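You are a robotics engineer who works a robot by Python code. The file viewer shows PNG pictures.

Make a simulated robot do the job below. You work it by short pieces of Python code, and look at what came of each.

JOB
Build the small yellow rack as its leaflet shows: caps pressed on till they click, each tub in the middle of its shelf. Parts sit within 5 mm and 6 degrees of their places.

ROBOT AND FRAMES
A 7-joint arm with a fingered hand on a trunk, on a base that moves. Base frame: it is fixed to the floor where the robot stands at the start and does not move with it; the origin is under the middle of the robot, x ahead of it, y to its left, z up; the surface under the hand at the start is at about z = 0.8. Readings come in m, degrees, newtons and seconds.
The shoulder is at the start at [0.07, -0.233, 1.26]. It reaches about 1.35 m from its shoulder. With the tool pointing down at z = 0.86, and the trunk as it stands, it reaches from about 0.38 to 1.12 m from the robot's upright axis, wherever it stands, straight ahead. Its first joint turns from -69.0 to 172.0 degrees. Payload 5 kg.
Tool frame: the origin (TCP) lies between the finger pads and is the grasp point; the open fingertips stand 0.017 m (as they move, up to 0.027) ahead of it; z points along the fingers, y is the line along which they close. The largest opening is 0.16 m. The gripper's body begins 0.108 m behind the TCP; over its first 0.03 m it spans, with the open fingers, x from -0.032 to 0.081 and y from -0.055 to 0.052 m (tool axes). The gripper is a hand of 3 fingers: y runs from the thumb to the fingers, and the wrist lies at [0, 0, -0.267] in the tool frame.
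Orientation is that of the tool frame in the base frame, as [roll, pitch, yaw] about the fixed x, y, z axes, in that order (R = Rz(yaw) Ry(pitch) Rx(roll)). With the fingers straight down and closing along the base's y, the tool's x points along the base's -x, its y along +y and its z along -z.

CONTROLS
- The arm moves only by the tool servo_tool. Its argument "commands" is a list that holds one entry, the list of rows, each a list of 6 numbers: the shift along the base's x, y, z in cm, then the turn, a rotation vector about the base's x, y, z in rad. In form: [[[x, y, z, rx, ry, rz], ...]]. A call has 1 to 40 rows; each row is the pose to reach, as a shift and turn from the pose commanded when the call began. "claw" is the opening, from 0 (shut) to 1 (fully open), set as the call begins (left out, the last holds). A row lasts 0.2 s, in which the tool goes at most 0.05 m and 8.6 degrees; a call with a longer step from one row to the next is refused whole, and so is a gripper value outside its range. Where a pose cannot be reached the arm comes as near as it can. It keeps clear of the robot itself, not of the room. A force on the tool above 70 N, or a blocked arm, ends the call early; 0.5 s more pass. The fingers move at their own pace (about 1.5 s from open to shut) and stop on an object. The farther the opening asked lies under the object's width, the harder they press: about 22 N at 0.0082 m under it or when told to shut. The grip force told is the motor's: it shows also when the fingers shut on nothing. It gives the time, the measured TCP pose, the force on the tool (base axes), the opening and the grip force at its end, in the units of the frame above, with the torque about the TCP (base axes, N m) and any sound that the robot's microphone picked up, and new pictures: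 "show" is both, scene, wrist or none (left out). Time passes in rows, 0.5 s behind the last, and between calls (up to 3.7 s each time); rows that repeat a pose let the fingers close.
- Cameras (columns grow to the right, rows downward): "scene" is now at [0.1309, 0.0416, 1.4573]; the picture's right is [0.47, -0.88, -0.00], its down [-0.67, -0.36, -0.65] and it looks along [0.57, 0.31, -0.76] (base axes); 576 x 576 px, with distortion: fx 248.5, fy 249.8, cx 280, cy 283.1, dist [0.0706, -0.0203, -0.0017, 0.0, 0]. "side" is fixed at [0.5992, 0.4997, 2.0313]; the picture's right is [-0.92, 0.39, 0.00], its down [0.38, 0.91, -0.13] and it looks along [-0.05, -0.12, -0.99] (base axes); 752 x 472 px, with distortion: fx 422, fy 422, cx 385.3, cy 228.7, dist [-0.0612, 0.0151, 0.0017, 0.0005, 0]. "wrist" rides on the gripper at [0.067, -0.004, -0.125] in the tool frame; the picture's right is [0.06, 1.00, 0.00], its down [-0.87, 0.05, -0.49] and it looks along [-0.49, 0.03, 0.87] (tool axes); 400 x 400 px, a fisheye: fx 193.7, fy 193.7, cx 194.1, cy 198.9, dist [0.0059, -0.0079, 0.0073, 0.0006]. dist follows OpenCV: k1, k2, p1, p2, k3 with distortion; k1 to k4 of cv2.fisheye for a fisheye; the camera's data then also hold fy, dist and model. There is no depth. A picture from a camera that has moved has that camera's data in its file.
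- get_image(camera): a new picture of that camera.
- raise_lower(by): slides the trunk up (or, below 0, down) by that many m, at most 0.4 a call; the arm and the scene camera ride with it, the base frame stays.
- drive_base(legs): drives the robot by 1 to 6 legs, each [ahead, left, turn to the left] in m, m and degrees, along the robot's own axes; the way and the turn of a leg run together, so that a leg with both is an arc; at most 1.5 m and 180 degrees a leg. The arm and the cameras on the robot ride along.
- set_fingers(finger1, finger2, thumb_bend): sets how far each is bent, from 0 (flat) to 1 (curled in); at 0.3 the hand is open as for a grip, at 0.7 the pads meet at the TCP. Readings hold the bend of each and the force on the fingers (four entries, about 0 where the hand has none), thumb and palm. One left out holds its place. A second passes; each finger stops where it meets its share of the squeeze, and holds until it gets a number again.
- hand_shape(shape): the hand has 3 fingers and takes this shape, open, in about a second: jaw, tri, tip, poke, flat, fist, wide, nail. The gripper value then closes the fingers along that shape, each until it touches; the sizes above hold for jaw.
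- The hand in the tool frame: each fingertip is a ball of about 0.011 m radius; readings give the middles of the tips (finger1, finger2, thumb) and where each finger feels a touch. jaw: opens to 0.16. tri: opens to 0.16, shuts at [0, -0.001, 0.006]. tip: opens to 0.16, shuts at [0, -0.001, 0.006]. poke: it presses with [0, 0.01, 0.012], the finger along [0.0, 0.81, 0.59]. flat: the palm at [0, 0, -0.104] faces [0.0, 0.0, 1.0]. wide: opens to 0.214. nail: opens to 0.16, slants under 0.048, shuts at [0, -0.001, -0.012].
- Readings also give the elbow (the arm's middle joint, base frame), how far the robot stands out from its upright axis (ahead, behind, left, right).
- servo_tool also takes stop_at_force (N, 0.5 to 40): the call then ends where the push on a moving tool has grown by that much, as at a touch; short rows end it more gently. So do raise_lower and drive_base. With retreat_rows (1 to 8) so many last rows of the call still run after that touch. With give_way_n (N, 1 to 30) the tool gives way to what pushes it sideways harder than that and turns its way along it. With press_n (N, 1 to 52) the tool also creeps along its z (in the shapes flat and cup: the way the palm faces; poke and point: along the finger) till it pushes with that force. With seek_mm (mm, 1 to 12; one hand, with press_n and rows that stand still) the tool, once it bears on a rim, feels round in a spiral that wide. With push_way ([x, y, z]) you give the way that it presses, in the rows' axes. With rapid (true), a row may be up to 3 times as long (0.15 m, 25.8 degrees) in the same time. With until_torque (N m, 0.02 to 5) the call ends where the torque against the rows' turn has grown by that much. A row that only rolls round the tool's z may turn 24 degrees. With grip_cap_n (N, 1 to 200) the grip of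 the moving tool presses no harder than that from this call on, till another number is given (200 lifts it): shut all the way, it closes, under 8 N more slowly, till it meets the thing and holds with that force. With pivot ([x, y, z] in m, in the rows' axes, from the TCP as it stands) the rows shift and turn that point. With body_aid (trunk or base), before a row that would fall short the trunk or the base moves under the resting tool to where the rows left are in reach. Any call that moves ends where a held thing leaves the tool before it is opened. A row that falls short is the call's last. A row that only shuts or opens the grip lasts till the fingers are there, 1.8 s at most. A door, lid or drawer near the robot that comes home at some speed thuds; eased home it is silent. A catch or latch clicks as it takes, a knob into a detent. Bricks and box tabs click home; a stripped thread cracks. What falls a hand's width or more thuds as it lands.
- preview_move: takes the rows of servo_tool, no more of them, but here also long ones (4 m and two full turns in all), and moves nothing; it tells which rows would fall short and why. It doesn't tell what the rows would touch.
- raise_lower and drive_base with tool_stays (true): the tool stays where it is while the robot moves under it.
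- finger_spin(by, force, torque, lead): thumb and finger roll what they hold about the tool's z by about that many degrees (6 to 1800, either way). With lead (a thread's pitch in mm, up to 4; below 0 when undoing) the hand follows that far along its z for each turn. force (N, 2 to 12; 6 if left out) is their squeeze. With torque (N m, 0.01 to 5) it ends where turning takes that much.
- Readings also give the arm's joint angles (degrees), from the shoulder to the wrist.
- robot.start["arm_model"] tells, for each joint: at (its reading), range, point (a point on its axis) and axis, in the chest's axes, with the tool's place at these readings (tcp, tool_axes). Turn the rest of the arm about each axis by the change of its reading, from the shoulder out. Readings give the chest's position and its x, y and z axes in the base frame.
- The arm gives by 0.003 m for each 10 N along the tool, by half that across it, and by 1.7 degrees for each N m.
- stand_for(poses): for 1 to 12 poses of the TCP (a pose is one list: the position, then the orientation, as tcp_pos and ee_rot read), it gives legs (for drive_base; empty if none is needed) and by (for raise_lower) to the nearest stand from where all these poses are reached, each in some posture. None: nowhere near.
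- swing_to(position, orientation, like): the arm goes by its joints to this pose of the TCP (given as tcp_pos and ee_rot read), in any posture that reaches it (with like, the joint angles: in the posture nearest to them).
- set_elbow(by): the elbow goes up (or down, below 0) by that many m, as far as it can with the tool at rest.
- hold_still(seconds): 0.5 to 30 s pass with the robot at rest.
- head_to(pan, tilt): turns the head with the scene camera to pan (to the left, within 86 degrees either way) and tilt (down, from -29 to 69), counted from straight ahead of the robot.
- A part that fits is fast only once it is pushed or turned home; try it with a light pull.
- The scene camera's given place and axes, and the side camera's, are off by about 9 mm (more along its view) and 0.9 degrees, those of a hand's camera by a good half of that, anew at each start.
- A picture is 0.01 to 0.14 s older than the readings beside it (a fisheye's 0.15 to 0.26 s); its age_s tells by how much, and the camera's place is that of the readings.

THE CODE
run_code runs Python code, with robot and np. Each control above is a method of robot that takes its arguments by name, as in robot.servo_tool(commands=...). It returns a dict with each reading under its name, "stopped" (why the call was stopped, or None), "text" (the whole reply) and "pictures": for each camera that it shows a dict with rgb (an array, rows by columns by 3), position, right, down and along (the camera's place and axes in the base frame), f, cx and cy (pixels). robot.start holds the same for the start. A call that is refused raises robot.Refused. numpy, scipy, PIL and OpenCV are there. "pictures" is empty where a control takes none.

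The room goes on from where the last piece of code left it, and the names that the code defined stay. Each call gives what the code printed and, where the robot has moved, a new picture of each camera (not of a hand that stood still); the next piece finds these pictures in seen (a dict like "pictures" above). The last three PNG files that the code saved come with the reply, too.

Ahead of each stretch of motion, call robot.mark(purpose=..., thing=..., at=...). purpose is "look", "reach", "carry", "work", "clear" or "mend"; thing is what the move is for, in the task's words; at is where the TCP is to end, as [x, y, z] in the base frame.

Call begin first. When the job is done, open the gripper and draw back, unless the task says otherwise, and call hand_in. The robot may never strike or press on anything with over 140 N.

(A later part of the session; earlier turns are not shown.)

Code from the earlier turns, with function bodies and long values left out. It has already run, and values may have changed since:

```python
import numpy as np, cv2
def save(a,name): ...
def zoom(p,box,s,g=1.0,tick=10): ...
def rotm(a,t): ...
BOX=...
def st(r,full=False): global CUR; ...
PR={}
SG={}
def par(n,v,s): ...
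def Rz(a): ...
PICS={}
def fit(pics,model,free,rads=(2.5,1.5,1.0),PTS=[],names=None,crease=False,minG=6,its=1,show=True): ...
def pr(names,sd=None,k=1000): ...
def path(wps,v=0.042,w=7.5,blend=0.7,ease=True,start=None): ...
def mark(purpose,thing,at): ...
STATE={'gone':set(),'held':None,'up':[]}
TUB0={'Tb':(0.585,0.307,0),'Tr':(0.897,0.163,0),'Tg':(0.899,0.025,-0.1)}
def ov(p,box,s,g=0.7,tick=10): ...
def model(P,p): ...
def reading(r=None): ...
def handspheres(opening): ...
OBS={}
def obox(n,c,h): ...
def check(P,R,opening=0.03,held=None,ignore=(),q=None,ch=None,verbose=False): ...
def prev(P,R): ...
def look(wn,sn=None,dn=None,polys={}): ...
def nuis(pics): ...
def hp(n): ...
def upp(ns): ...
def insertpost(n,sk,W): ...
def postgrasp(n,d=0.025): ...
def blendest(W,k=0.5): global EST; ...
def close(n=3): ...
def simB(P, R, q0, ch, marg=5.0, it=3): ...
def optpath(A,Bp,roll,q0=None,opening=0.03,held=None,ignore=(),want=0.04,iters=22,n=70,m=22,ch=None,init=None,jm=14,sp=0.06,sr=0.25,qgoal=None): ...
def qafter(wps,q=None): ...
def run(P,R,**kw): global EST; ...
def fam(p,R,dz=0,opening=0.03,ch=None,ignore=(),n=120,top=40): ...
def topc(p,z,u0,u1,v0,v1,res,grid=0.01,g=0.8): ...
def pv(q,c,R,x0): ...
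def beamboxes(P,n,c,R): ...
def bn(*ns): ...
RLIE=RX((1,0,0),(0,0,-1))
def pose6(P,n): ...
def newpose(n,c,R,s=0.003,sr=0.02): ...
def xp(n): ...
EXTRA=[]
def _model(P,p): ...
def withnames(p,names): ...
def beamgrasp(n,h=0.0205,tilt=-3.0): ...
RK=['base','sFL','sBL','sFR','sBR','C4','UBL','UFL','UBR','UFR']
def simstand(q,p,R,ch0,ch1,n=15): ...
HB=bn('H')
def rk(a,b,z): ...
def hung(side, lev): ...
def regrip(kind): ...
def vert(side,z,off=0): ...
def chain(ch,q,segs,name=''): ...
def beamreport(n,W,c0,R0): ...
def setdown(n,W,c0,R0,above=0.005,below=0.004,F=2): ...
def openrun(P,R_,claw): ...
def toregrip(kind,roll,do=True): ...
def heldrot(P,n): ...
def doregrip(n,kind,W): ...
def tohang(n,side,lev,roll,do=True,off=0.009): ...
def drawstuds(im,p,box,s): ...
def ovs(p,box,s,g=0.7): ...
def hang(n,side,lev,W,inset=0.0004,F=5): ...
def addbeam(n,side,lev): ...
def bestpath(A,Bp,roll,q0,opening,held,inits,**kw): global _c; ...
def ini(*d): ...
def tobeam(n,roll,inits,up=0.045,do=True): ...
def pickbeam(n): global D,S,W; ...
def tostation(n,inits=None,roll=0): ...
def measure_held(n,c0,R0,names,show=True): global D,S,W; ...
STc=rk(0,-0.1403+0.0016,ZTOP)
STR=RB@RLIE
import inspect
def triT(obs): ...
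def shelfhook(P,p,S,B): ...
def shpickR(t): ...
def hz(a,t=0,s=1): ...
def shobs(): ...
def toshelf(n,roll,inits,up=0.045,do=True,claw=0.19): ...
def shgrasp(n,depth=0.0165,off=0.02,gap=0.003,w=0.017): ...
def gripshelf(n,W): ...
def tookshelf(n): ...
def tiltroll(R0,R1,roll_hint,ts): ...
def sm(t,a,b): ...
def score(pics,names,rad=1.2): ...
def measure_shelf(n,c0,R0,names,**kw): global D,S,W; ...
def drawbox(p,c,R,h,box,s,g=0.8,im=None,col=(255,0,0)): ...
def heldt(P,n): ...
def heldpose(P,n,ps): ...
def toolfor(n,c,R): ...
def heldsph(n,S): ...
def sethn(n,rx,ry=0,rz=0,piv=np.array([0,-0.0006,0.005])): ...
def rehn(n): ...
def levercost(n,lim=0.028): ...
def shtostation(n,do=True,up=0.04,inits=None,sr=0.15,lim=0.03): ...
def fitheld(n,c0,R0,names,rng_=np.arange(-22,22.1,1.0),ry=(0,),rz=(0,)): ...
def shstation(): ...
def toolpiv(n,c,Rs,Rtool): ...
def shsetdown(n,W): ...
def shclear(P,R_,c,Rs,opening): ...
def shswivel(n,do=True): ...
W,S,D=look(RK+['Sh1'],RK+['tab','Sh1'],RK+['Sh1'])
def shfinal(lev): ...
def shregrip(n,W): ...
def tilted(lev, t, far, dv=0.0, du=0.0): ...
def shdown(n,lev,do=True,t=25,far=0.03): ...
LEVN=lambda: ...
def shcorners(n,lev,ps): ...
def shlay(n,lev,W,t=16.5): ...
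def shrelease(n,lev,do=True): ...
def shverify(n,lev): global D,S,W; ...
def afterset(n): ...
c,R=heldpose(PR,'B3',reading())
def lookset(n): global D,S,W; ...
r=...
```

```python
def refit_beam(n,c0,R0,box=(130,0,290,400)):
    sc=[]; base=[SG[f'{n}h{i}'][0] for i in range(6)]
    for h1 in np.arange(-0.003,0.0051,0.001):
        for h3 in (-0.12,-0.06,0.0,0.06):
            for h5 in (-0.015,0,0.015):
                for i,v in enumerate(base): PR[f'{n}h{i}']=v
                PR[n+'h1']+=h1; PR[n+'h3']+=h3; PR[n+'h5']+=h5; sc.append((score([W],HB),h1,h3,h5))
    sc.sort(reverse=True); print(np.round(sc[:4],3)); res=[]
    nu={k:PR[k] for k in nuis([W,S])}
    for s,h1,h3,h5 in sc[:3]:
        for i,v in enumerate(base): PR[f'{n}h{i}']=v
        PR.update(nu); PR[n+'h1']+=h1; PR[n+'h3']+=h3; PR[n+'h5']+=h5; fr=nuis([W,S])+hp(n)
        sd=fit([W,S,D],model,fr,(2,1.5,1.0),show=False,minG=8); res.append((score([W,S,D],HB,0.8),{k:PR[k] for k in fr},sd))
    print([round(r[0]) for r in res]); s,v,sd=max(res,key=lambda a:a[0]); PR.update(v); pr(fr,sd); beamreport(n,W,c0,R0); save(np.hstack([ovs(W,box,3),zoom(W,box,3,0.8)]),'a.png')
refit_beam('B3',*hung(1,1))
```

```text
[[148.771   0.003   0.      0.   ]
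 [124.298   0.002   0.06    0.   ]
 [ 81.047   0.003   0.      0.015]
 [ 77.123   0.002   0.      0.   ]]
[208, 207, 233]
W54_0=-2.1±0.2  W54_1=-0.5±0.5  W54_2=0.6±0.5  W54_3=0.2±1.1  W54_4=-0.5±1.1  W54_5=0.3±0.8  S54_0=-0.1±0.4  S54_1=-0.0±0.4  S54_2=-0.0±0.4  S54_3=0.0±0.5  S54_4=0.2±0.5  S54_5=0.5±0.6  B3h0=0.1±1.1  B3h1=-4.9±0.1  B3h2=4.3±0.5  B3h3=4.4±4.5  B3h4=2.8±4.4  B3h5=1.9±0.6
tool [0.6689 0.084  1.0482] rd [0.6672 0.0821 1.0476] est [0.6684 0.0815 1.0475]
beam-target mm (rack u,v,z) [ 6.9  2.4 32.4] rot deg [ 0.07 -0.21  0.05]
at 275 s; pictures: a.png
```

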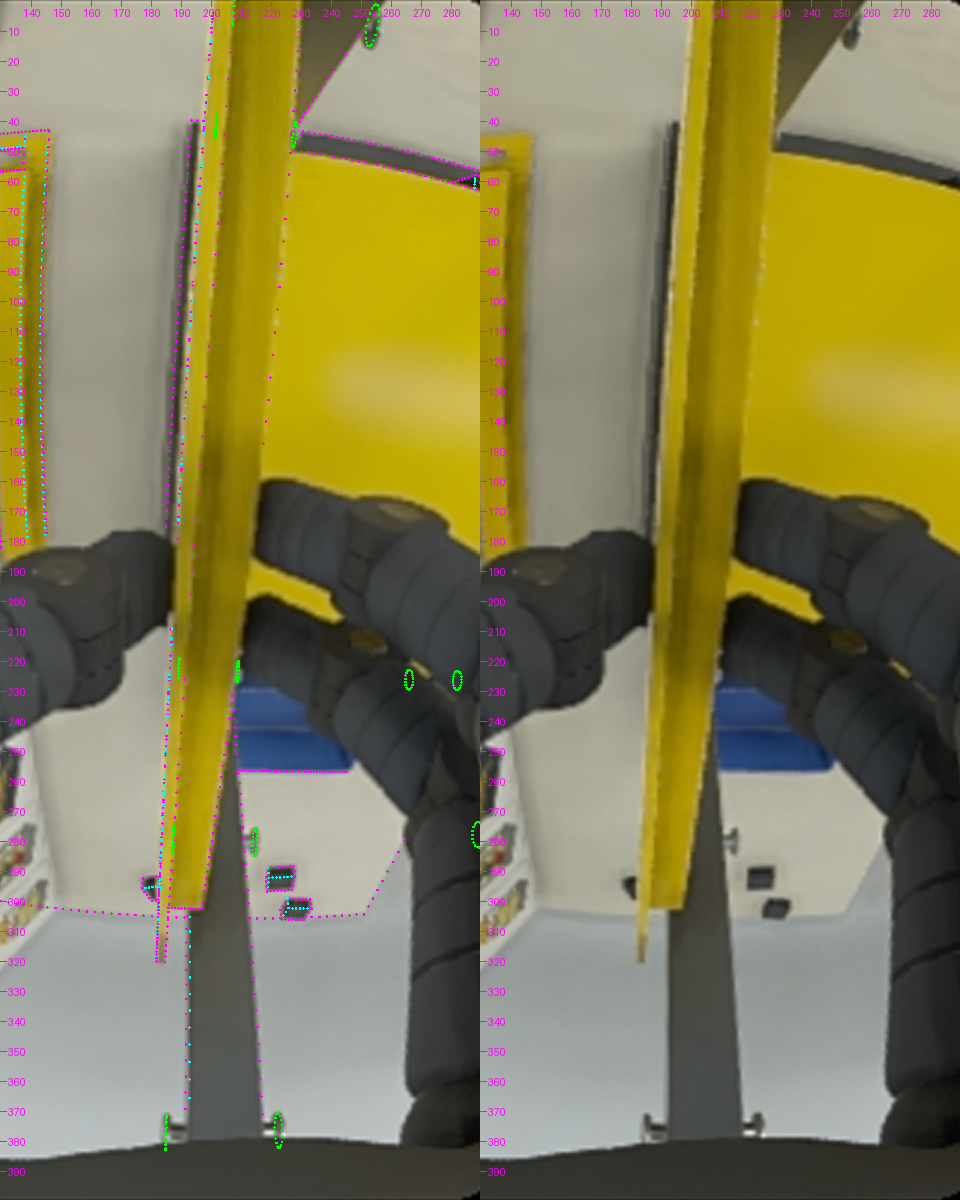

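```python
r=hang('B3',1,1,W)
```

```text
t 276.2 tcpT [0.6603 0.0782 1.0422] rot [-179.9, 0.1, -68.5] F [-0.3  0.2 -1.3] M [-0.01 -0.02  0.02] w 0.0108 g 22.0 q [-33.2, 129.4, 11.7, 113.4, -51.7, 18.6, -19.8] chz 1.3541 stopped None
   reading-est [-0.0013 -0.0033  0.0003] 0.36
t 278.9 tcpT [0.6592 0.0789 1.0164] rot [-179.9, 0.2, -68.6] F [ 0.  -0.2 -0.1] M [ 0.01  0.01 -0.05] w 0.0113 g 22.0 q [-35.8, 129.1, 11.8, 113.3, -50.2, 16.8, -19.5] chz 1.3541 stopped stopped in row 11: the force on the tool changed by as much as was asked; the commanded pose now lies on the row's line, as far along as the tool got
  rest offset [-2.9 -2.6  0.6] [[0.0146, 0.0084, 0.0055], [-0.0152, 0.0094, 0.0063], [0.0013, -0.0073, 0.0037]]
at 279 s; pictures: scene, wrist, side
```

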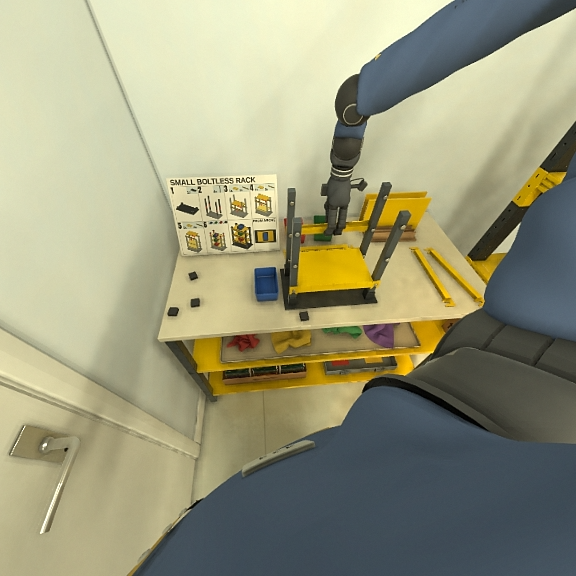

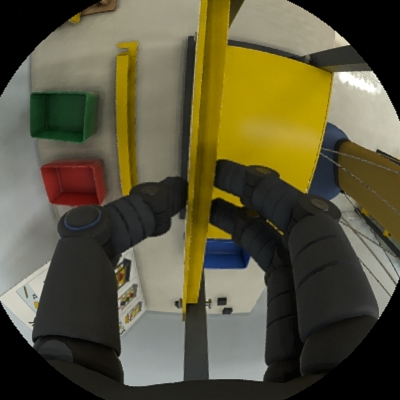

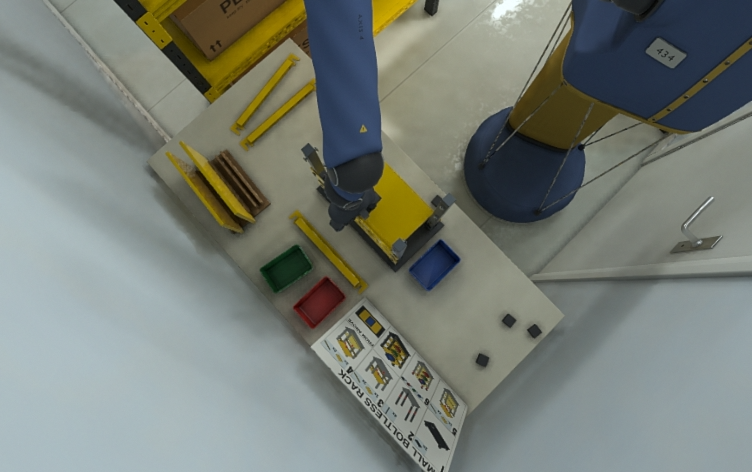

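```python
def verify_hang(n,side,lev):
    for i in range(6): SG[f'{n}h{i}']=(PR[f'{n}h{i}'],(0.002,0.002,0.002,0.05,0.02,0.02)[i])
    measure_held(n,*hung(side,lev),RK+HB,show=False); refit_beam(n,*hung(side,lev))
    save(np.hstack([ovs(W,(150,250,250,380),6),zoom(W,(150,250,250,380),6,0.6)]),'a.png')
    save(np.hstack([ovs(D,(295,95,460,280),4),zoom(D,(295,95,460,280),4,0.8)]),'b.png')
verify_hang('B3',1,1)
```

```text
W55_0=-1.1±0.2  W55_1=-0.2±0.4  W55_2=0.4±0.5  W55_3=-0.3±1.1  W55_4=-0.2±1.1  W55_5=1.5±0.7  S55_0=-0.2±0.4  S55_1=-0.0±0.4  S55_2=0.1±0.4  S55_3=-0.3±0.5  S55_4=-0.2±0.5  S55_5=-1.2±0.7  B3h0=0.9±1.1  B3h1=-5.6±0.1  B3h2=3.5±0.5  B3h3=32.6±4.1  B3h4=2.5±5.0  B3h5=-1.4±0.6
tool [0.6608 0.0804 1.0158] rd [0.6592 0.0789 1.0164] est [0.6592 0.0789 1.0164]
beam-target mm (rack u,v,z) [-0.5 -1.9  0.8] rot deg [ 0.28 -1.83  0.09]
[[167.057   0.      0.      0.   ]
 [126.478  -0.001   0.06    0.   ]
 [ 90.972   0.001   0.      0.015]
 [ 81.061   0.      0.06    0.   ]]
[219, 219, 235]
W55_0=-1.1±0.2  W55_1=-0.1±0.4  W55_2=0.3±0.5  W55_3=-0.3±1.1  W55_4=-0.2±1.1  W55_5=1.5±0.7  S55_0=-0.2±0.4  S55_1=-0.0±0.4  S55_2=0.1±0.4  S55_3=-0.3±0.5  S55_4=-0.2±0.5  S55_5=-1.2±0.7  B3h0=0.9±1.0  B3h1=-5.0±0.1  B3h2=3.8±0.5  B3h3=6.9±4.5  B3h4=2.5±4.7  B3h5=2.5±0.6
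tool [0.6608 0.0805 1.016 ] rd [0.6592 0.0789 1.0164] est [0.6592 0.0789 1.0164]
beam-target mm (rack u,v,z) [-1.1 -1.8  0.7] rot deg [ 0.29 -0.35 -0.13]
at 279 s; pictures: a.png, b.png
```

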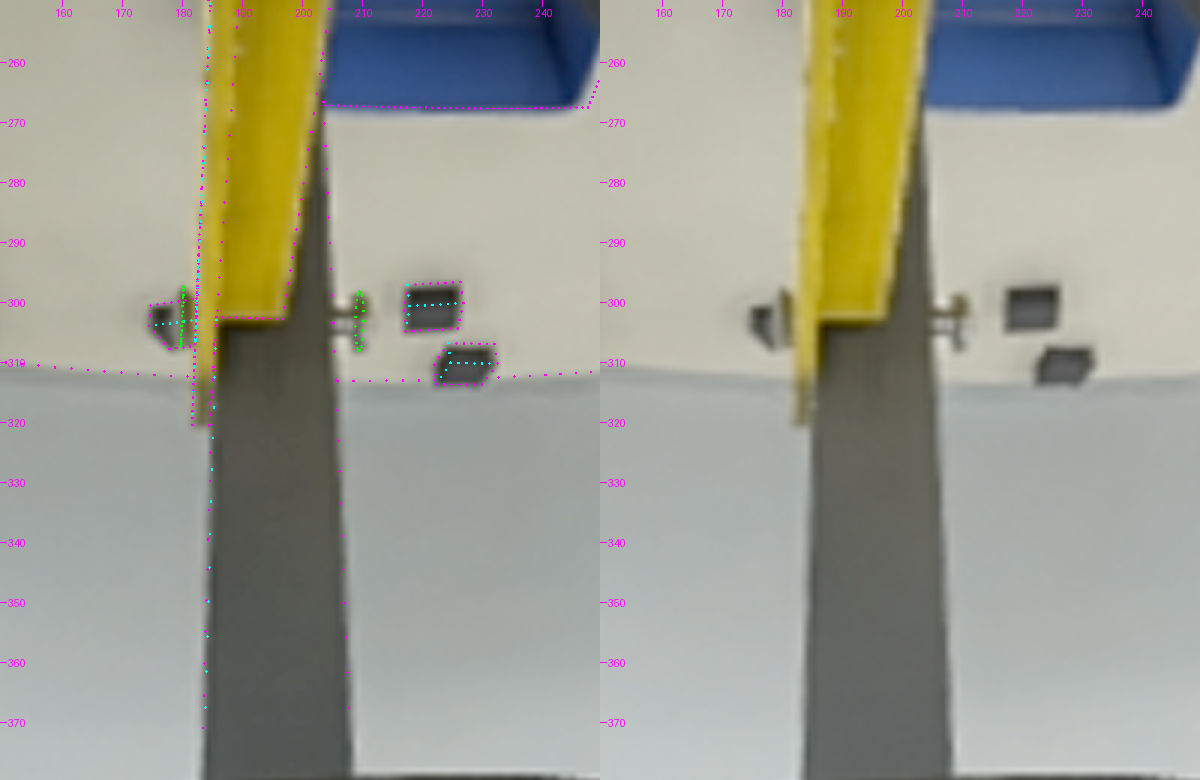

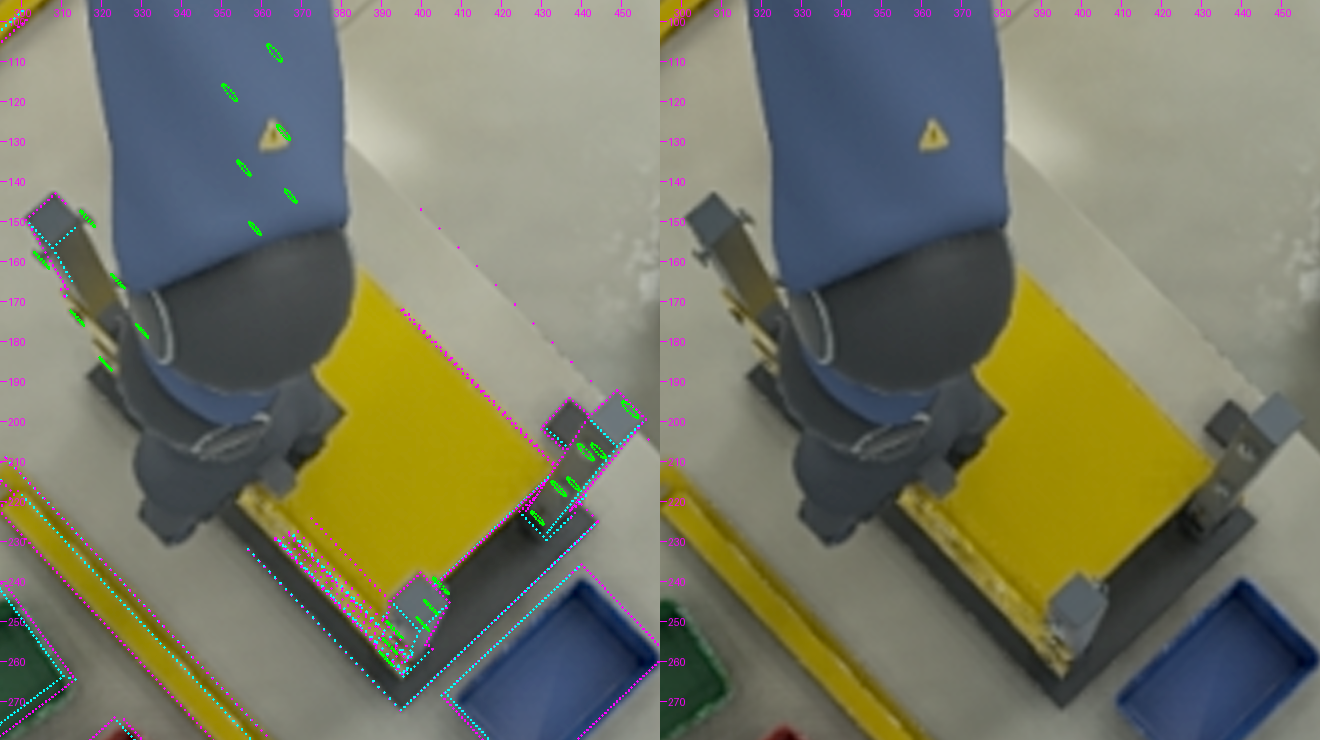

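```python
addbeam('B3',1,1)
print(TUB0)
save(np.hstack([zoom(PICS['W39'],(0,85,110,250),5,0.7),zoom(PICS['W55'],(20,80,120,220),5.9,0.7)[:825]]),'a.png')
save(np.hstack([zoom(PICS['W40'],(125,265,215,360),7,0.7),zoom(PICS['W50'],(125,235,185,330),7,0.7)]),'b.png')
save(np.hstack([zoom(D,(250,235,355,335),7,0.7),zoom(D,(400,230,470,330),7,0.7)]),'c.png')
```

```text
{'Tb': (0.585, 0.307, 0), 'Tr': (0.897, 0.163, 0), 'Tg': (0.899, 0.025, -0.1)}
at 279 s; pictures: a.png, b.png, c.png
```

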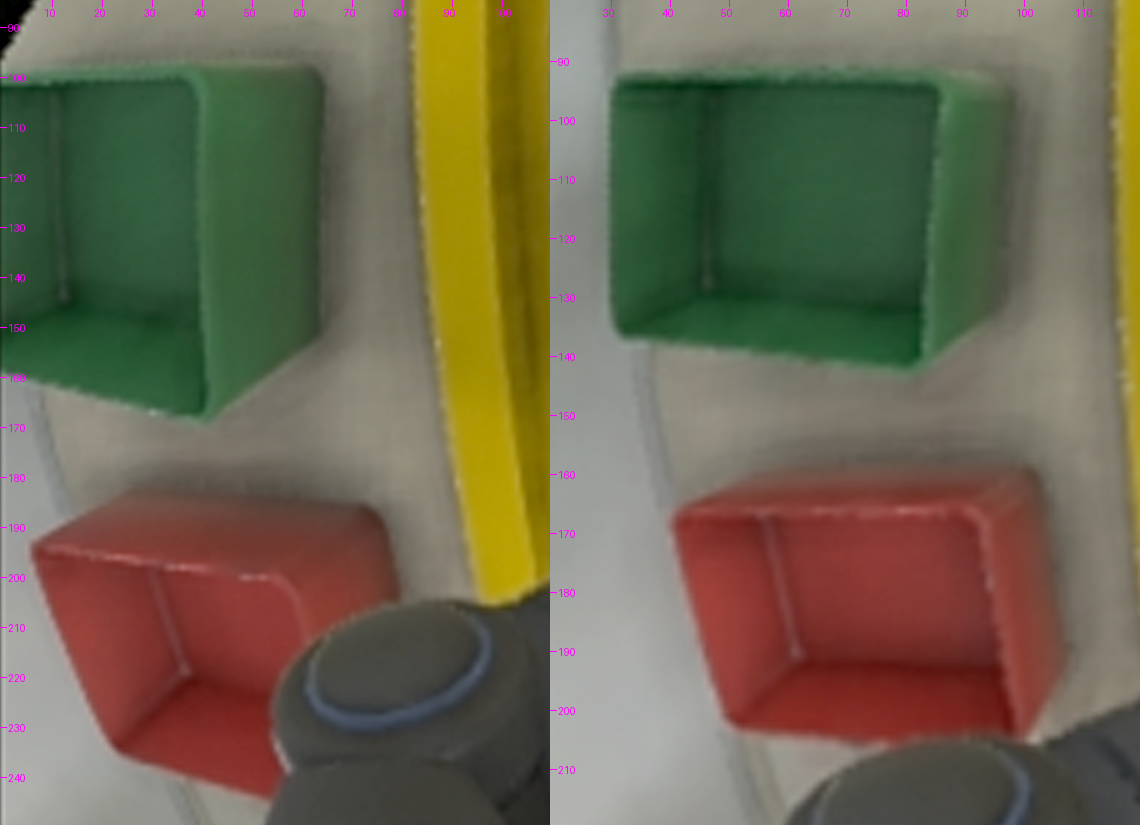

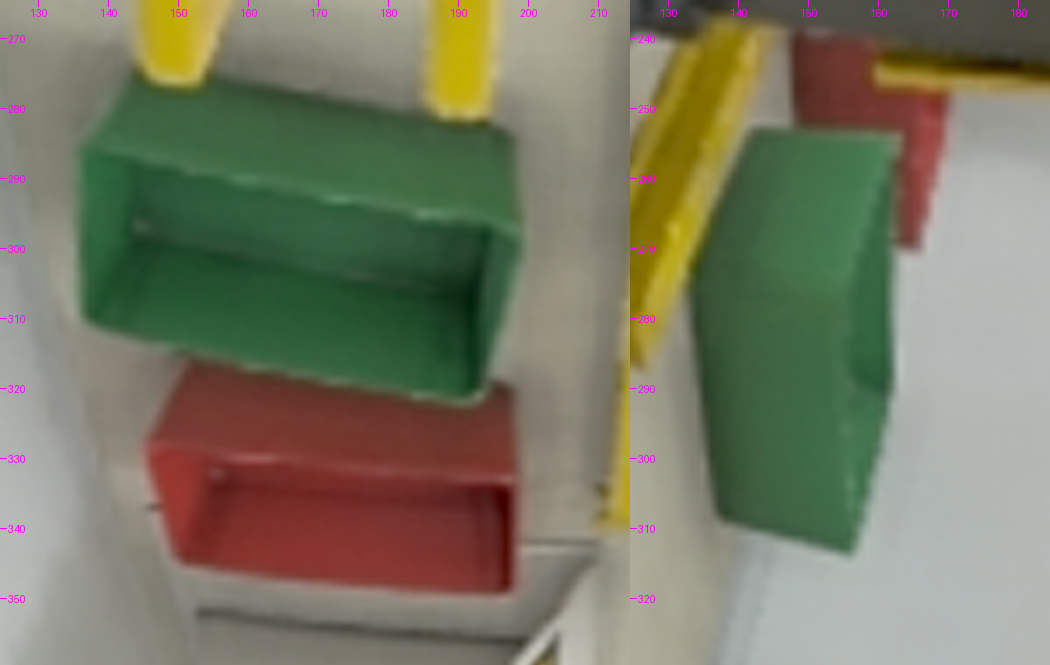

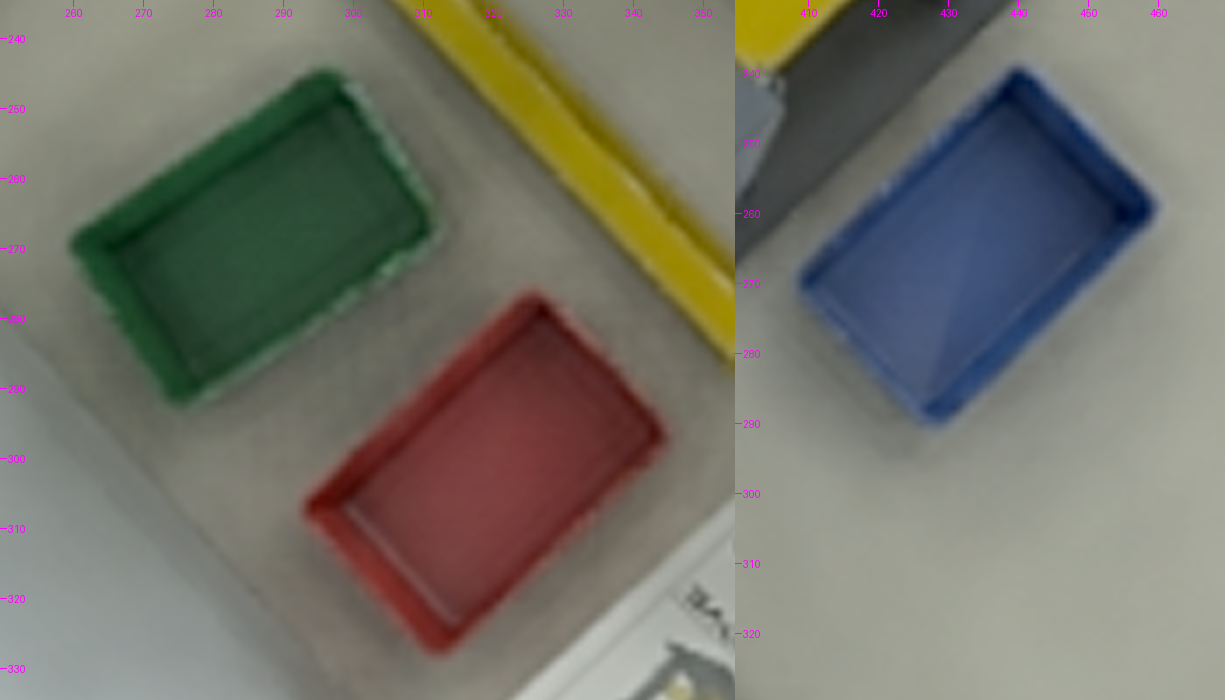

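```python
TN=['Tb','Tr','Tg']
par('tL',0.122,0.005); par('tW',0.080,0.005); par('tH',0.048,0.005)
for n,(u,v,a) in (('Tb',(0.587,0.309,0)),('Tr',(0.894,0.164,0.0)),('Tg',(0.896,0.033,-0.12))): newpose(n,(u,v,0.8),Rz(a),(0.005,0.005,0.0001),(0.0005,0.0005,0.05))
def tubhook(P,p,S,B):
    h=np.array([P['tL'],P['tW'],P['tH']])/2
    for n in TN:
        B.pop(n,None)
        if S['held']==n: c,R=heldpose(P,n,p['pose']); B['H']=(c+R[:,2]*h[2],R,h)
        elif n in S.get('set',[]): c,R=pose6(P,n+'s'); B[n]=(c+R[:,2]*h[2],R,h)
        elif n not in S['gone']: c,R=pose6(P,n); B[n]=(c+R[:,2]*h[2],R,h)
EXTRA.append(tubhook)
useT=[PICS[k] for k in ('W38','W39','W40','W41','W50','W52','W54','W55','W45','D38','D50','D55','S50','S45','D6','S1')]
fr=['tL','tW','tH']+[n+k for n in TN for k in ('x0','x1','x5')]
sd=fit(useT,model,fr,(5,4,3,2,1.5,1.0),names=TN,crease=False,minG=10,show=True); pr(fr,sd)
save(np.hstack([ov(PICS['W39'],(0,85,110,250),5,0.7),ov(PICS['W55'],(20,80,120,220),5.9,0.7)[:825]]),'a.png')
save(np.hstack([ov(PICS['W40'],(125,265,215,360),7,0.7),ov(PICS['W50'],(125,235,185,330),7,0.7)]),'b.png')
save(np.hstack([ov(D,(250,235,355,335),7,0.7),ov(D,(400,230,470,330),7,0.7)]),'c.png')
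```

```text
n 2011 mad 0.358
n 2046 mad 0.355
n 2019 mad 0.341
n 1960 mad 0.298
n 1870 mad 0.263
n 1785 mad 0.238
tL=122.3±0.3  tW=81.0±0.2  tH=49.2±0.1  Tbx0=585.0±0.2  Tbx1=311.9±0.2  Tbx5=13.4±3.9  Trx0=892.6±0.2  Trx1=167.8±0.2  Trx5=14.9±3.9  Tgx0=899.3±0.2  Tgx1=35.7±0.1  Tgx5=-27.0±2.9
at 279 s; pictures: a.png, b.png, c.png
```

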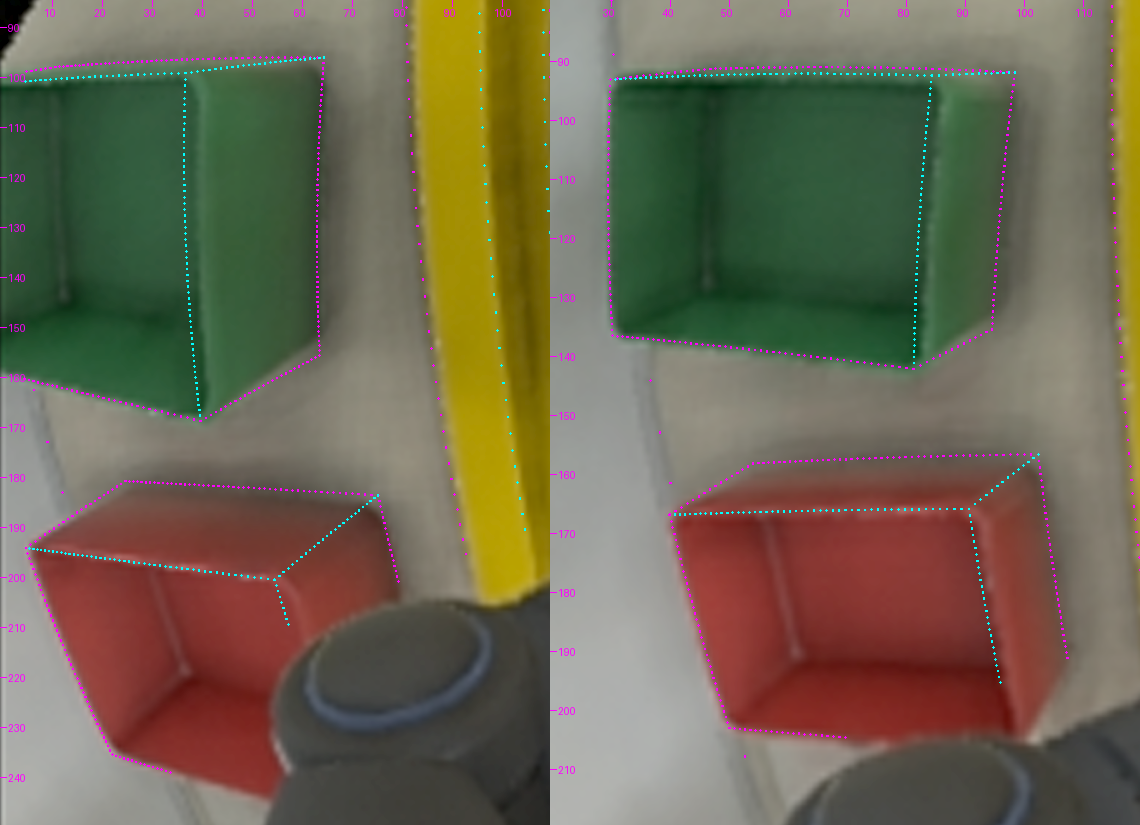

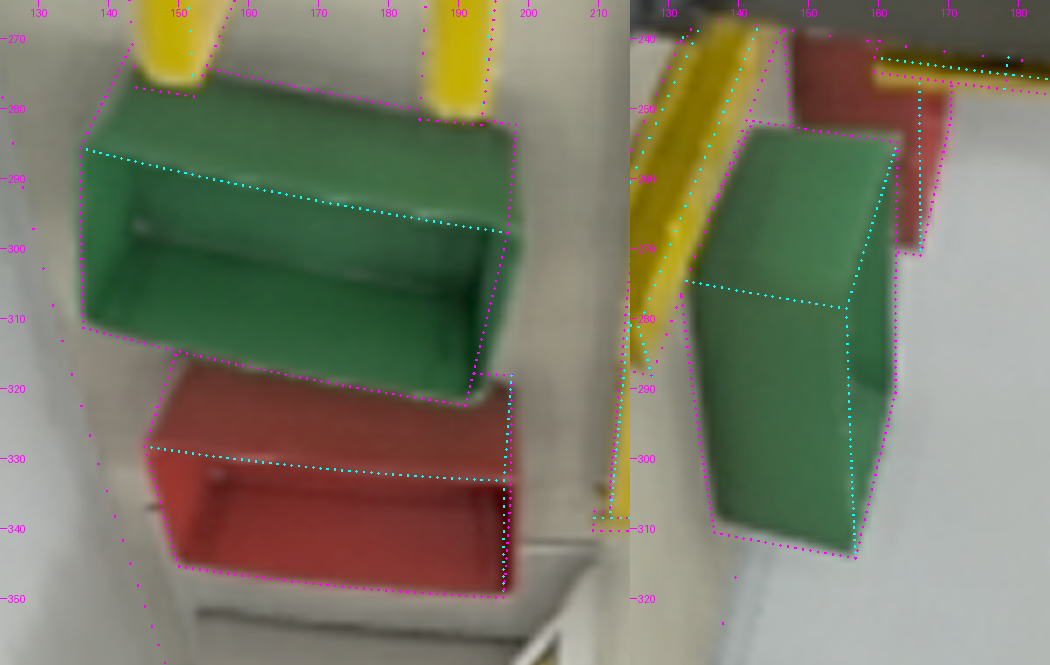

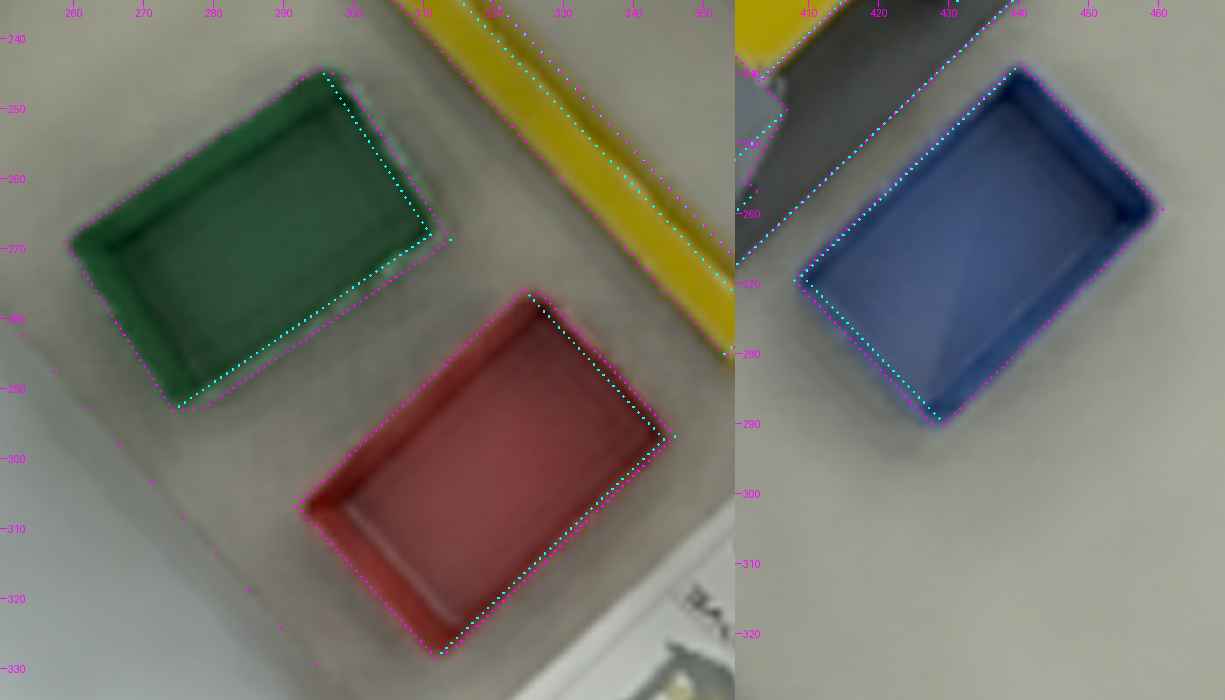

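```python
def tubclear(p,R,opening,names=('Tr','Tg')):
    HS=handspheres(opening); t=np.linspace(0,1,4)[1:-1]; HS=np.vstack([HS]+[HS[24:35]*(1-a)+HS[25:36]*a for a in t]); X=p+HS[:,:3]@R.T; out=[]
    for n in names:
        c,Rt=pose6(PR,n); l=(X-c-[0,0,0.025])@Rt; e=np.abs(l)-np.array([0.063-0.005,0.0415-0.005,0.025]); exy=np.linalg.norm(np.maximum(e[:,:2],0),axis=1)-0.005
        out.append(round(float((np.hypot(np.maximum(exy,0),np.maximum(e[:,2],0))-HS[:,3]).min()),4))
    return out
fr=['B6'+k for k in 'uva']; sd=fit([PICS[k] for k in ('W54','W55','W39','W52','D55')],model,fr,(2,1.5,1),names=['B6','B6l','B6p','B6m'],show=False,minG=10); pr(fr,sd)
g,Rg=beamgrasp('B6',0.0195); print(g,Rg.round(2))
for off in (0,0.015,0.02,0.025,0.03,0.035,0.04): print(off,tubclear(g+[0,off,0],Rg,0.03),tubclear(g+[-0.002,off,0],Rg,0.027))
```

```text
B6u=782.8±0.1  B6v=72.3±0.3  B6a=-1564.9±1.3
[0.7831 0.0723 0.8196] [[ 0.01 -1.   -0.05]
 [-1.   -0.01 -0.  ]
 [ 0.    0.05 -1.  ]]
0 [0.0401, -0.0067] [0.0401, -0.0044]
0.015 [0.0251, -0.0037] [0.0251, -0.002]
0.02 [0.0201, -0.0008] [0.0202, 0.0006]
0.025 [0.0152, 0.0029] [0.0152, 0.0041]
0.03 [0.0102, 0.0071] [0.0103, 0.0081]
0.035 [0.0053, 0.0116] [0.0053, 0.0125]
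0.04 [0.0003, 0.0162] [0.0005, 0.017]
at 279 s; pictures: none, as the robot has not moved
```

```python
BOFF={'B6':0.029}
def beamgrasp(n,h=0.0205,tilt=-3.0):
    R=Rz(PR[n+'a'])@RLIE@rotm((1,0,0),np.radians(tilt)); return np.array([PR[n+'u'],PR[n+'v'],PR['zt']+h])-(R[:,2]*0.006)*[1,1,0]-R[:,0]*BOFF.get(n,0),R
exec(inspect.getsource(tostation).replace("newheld(n,(0,-0.0005,0.019)","newheld(n,(BOFF.get(n,0),-0.0008,0.0187)").replace("def tostation(n,inits=None,roll=0)","def tostation(n,inits=None,roll=0,do=True)").replace("    if ok: mark","    if not do: return P,R_\n    if ok: mark"))
BOX.pop('tubs',None)
def tubobs():
    for n in TN:
        OBS.pop(n,None)
        if n not in STATE['gone']: c,R=pose6(PR,n); obox(n,c+[0,0,0.025],np.abs(R)@[0.062,0.041,0.025])
tubobs()
P,R_=tobeam('B6',0,[ini((0.05,0,0.04),(0.05,0,0.06),(0.02,0,0.03))],do=False); print(P.round(3))
```

```text
costs [1.12]
rows 10 ik True margin (5, 1) qend [-61. 137.  18.  89. -41.  24. -23.] elbow [ 0.52 -0.07  1.52]
   [(('hand', 'hB3'), (0.011, 0)), (('hand', 'Tg'), (0.023, 9)), (('hand', 'Tr'), (0.026, 9)), (('hand', 'UBR'), (0.033, 0)), (('hand', 'hB2'), (0.047, 9)), (('hand', 'B6'), (0.049, 9)), (('hand', 'sSh1'), (0.052, 9))]
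every row is in reach
[[0.659 0.079 1.022]
 [0.66  0.079 1.043]
 [0.672 0.08  1.07 ]
 [0.701 0.082 1.079]
 [0.734 0.083 1.061]
 [0.759 0.086 1.032]
 [0.772 0.09  0.995]
 [0.777 0.094 0.956]
 [0.78  0.098 0.916]
 [0.782 0.101 0.887]
 [0.783 0.101 0.88 ]]
at 279 s; pictures: scene, wrist, side
```

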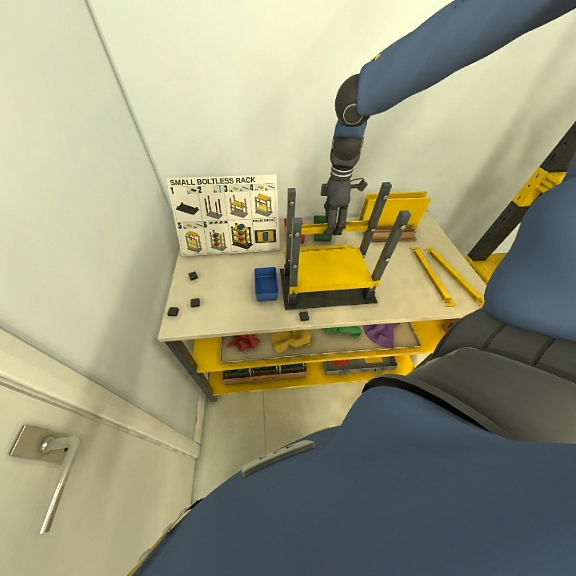

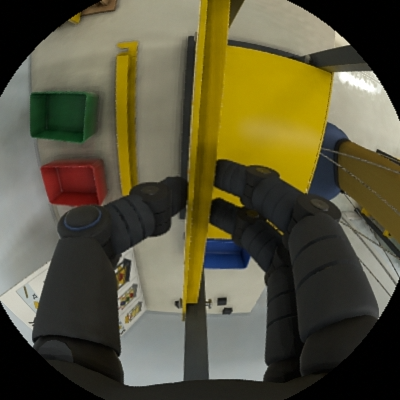

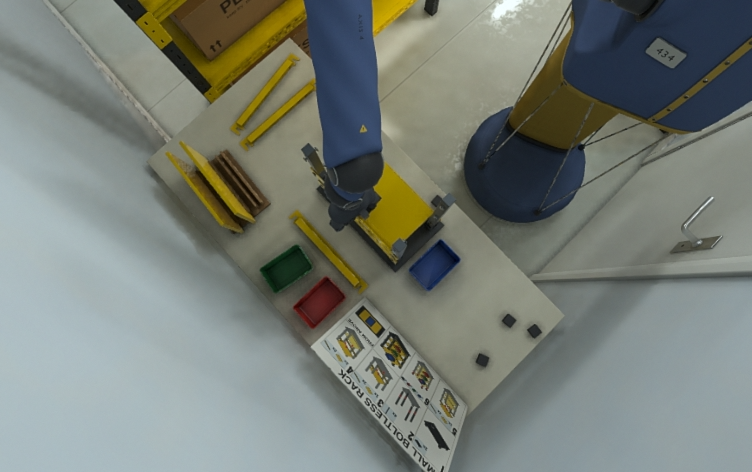

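```python
g,Rg=beamgrasp('B6',0.0195); P2=np.vstack([P,[g+[0,0,0.03],g]]); R2=np.concatenate([R_,[Rg,Rg]]); check(P2[3:],R2[3:],0.03,ignore=('table','B6'))
if prev(P2,R2): mark('reach','beam',g); r=openrun(P,R_,0.22)
```

```text
rows 10 ik False margin (3, 1) qend [-63. 144.   7.  89. -24.  24. -15.] elbow [ 0.54 -0.02  1.53]
   [(('hand', 'Tg'), (0.004, 9)), (('hand', 'Tr'), (0.012, 9)), (('hand', 'hB3'), (0.031, 0)), (('hand', 'hB2'), (0.043, 9)), (('hand', 'sSh1'), (0.048, 8)), (('hand', 'UBR'), (0.056, 0))]
every row is in reach
t 282.9 tcpT [0.7825 0.1017 0.8801] rot [177.3, -0.2, -68.8] F [-0.5 -0.   0.6] M [ 0.03 -0.03  0.03] w 0.034 g 0.0 q [-60.2, 137.4, 17.5, 89.9, -40.2, 23.7, -22.8] chz 1.3566 stopped None
at 283 s; pictures: scene, wrist, side
```

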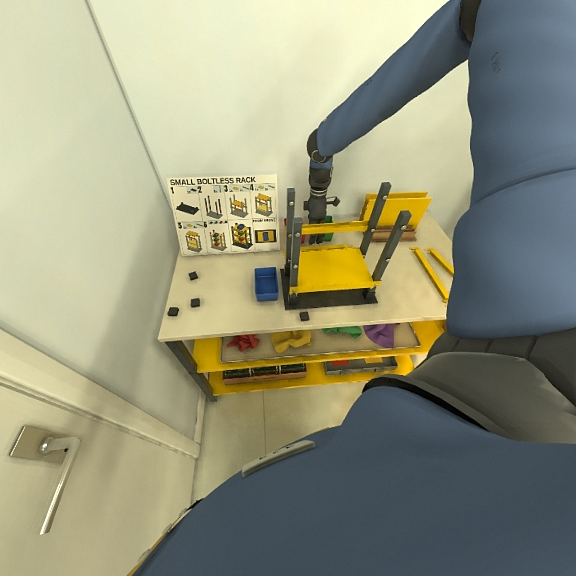

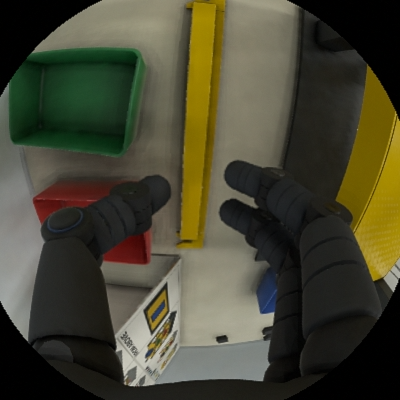

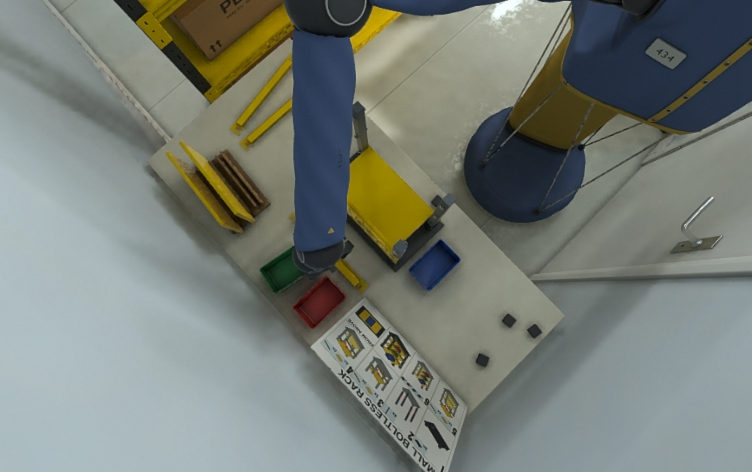

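```python
g,Rg=beamgrasp('B6',0.0195); P2,R2=path([(g-[0,0,0.006],Rg,0.01)])
if prev(P2,R2): r=pickbeam('B6'); WB6=W
```

```text
every row is in reach
W56_0=-1.0±0.5  W56_1=-0.8±0.6  W56_2=-0.6±0.4  W56_3=0.1±1.4  W56_4=-0.0±1.4  W56_5=-0.9±1.4  S56_0=-0.0±0.4  S56_1=-0.0±0.4  S56_2=0.1±0.4  S56_3=0.0±0.5  S56_4=0.1±0.5  S56_5=0.6±0.6  B6u=784.4±0.5  B6v=72.5±0.8  B6a=-1563.8±1.7
t 284.6 tcpT [0.7834 0.1    0.8252] rot [177.0, 0.2, -68.7] F [-0.   0.4  0.1] M [-0.02  0.02  0.02] w 0.0286 g 0.0 q [-65.5, 137.5, 18.2, 87.5, -36.9, 22.2, -22.6] chz 1.3546 stopped None
t 286.0 tcpT [0.7846 0.0996 0.8204] rot [177.0, 0.2, -68.7] F [-0.5 -0.5  0. ] M [-0.   -0.04  0.02] w 0.0286 g 0.1 q [-65.5, 138.6, 16.4, 87.4, -34.7, 22.7, -21.5] chz 1.3549 stopped stopped in row 5: the force on the tool changed by as much as was asked; the commanded pose now lies on the row's line, as far along as the tool got
t 286.5 tcpT [0.7832 0.0983 0.8201] rot [177.0, 0.2, -68.7] F [ 0.1 -0.7  0.2] M [0. 0. 0.] w 0.0286 g 0.0 q [-65.5, 138.6, 16.4, 87.5, -34.7, 22.6, -21.5] chz 1.3549 stopped None
t 287.8 tcpT [0.7835 0.0983 0.8204] rot [177.0, 0.2, -68.7] F [-0.3 -0.5  0.9] M [-0.01 -0.01  0.04] w 0.0176 g 21.9 q [-65.5, 138.6, 16.4, 87.4, -34.7, 22.8, -21.6] chz 1.3549 stopped None
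   mean force [-0.2, -0.28, 0.71]
  touch [[0.016, 0.0165, 0.018], [-0.0149, 0.0166, 0.0182], [0.0003, -0.0091, 0.005]] [10.8, 11.3, 0.1, 0.1, 23.0, 0.0]
[[0.0148, 0.0199, 0.0074], [-0.0145, 0.02, 0.0071], [-0.0012, -0.0182, 0.0022]]
at 288 s; pictures: scene, wrist, side, a.png
```

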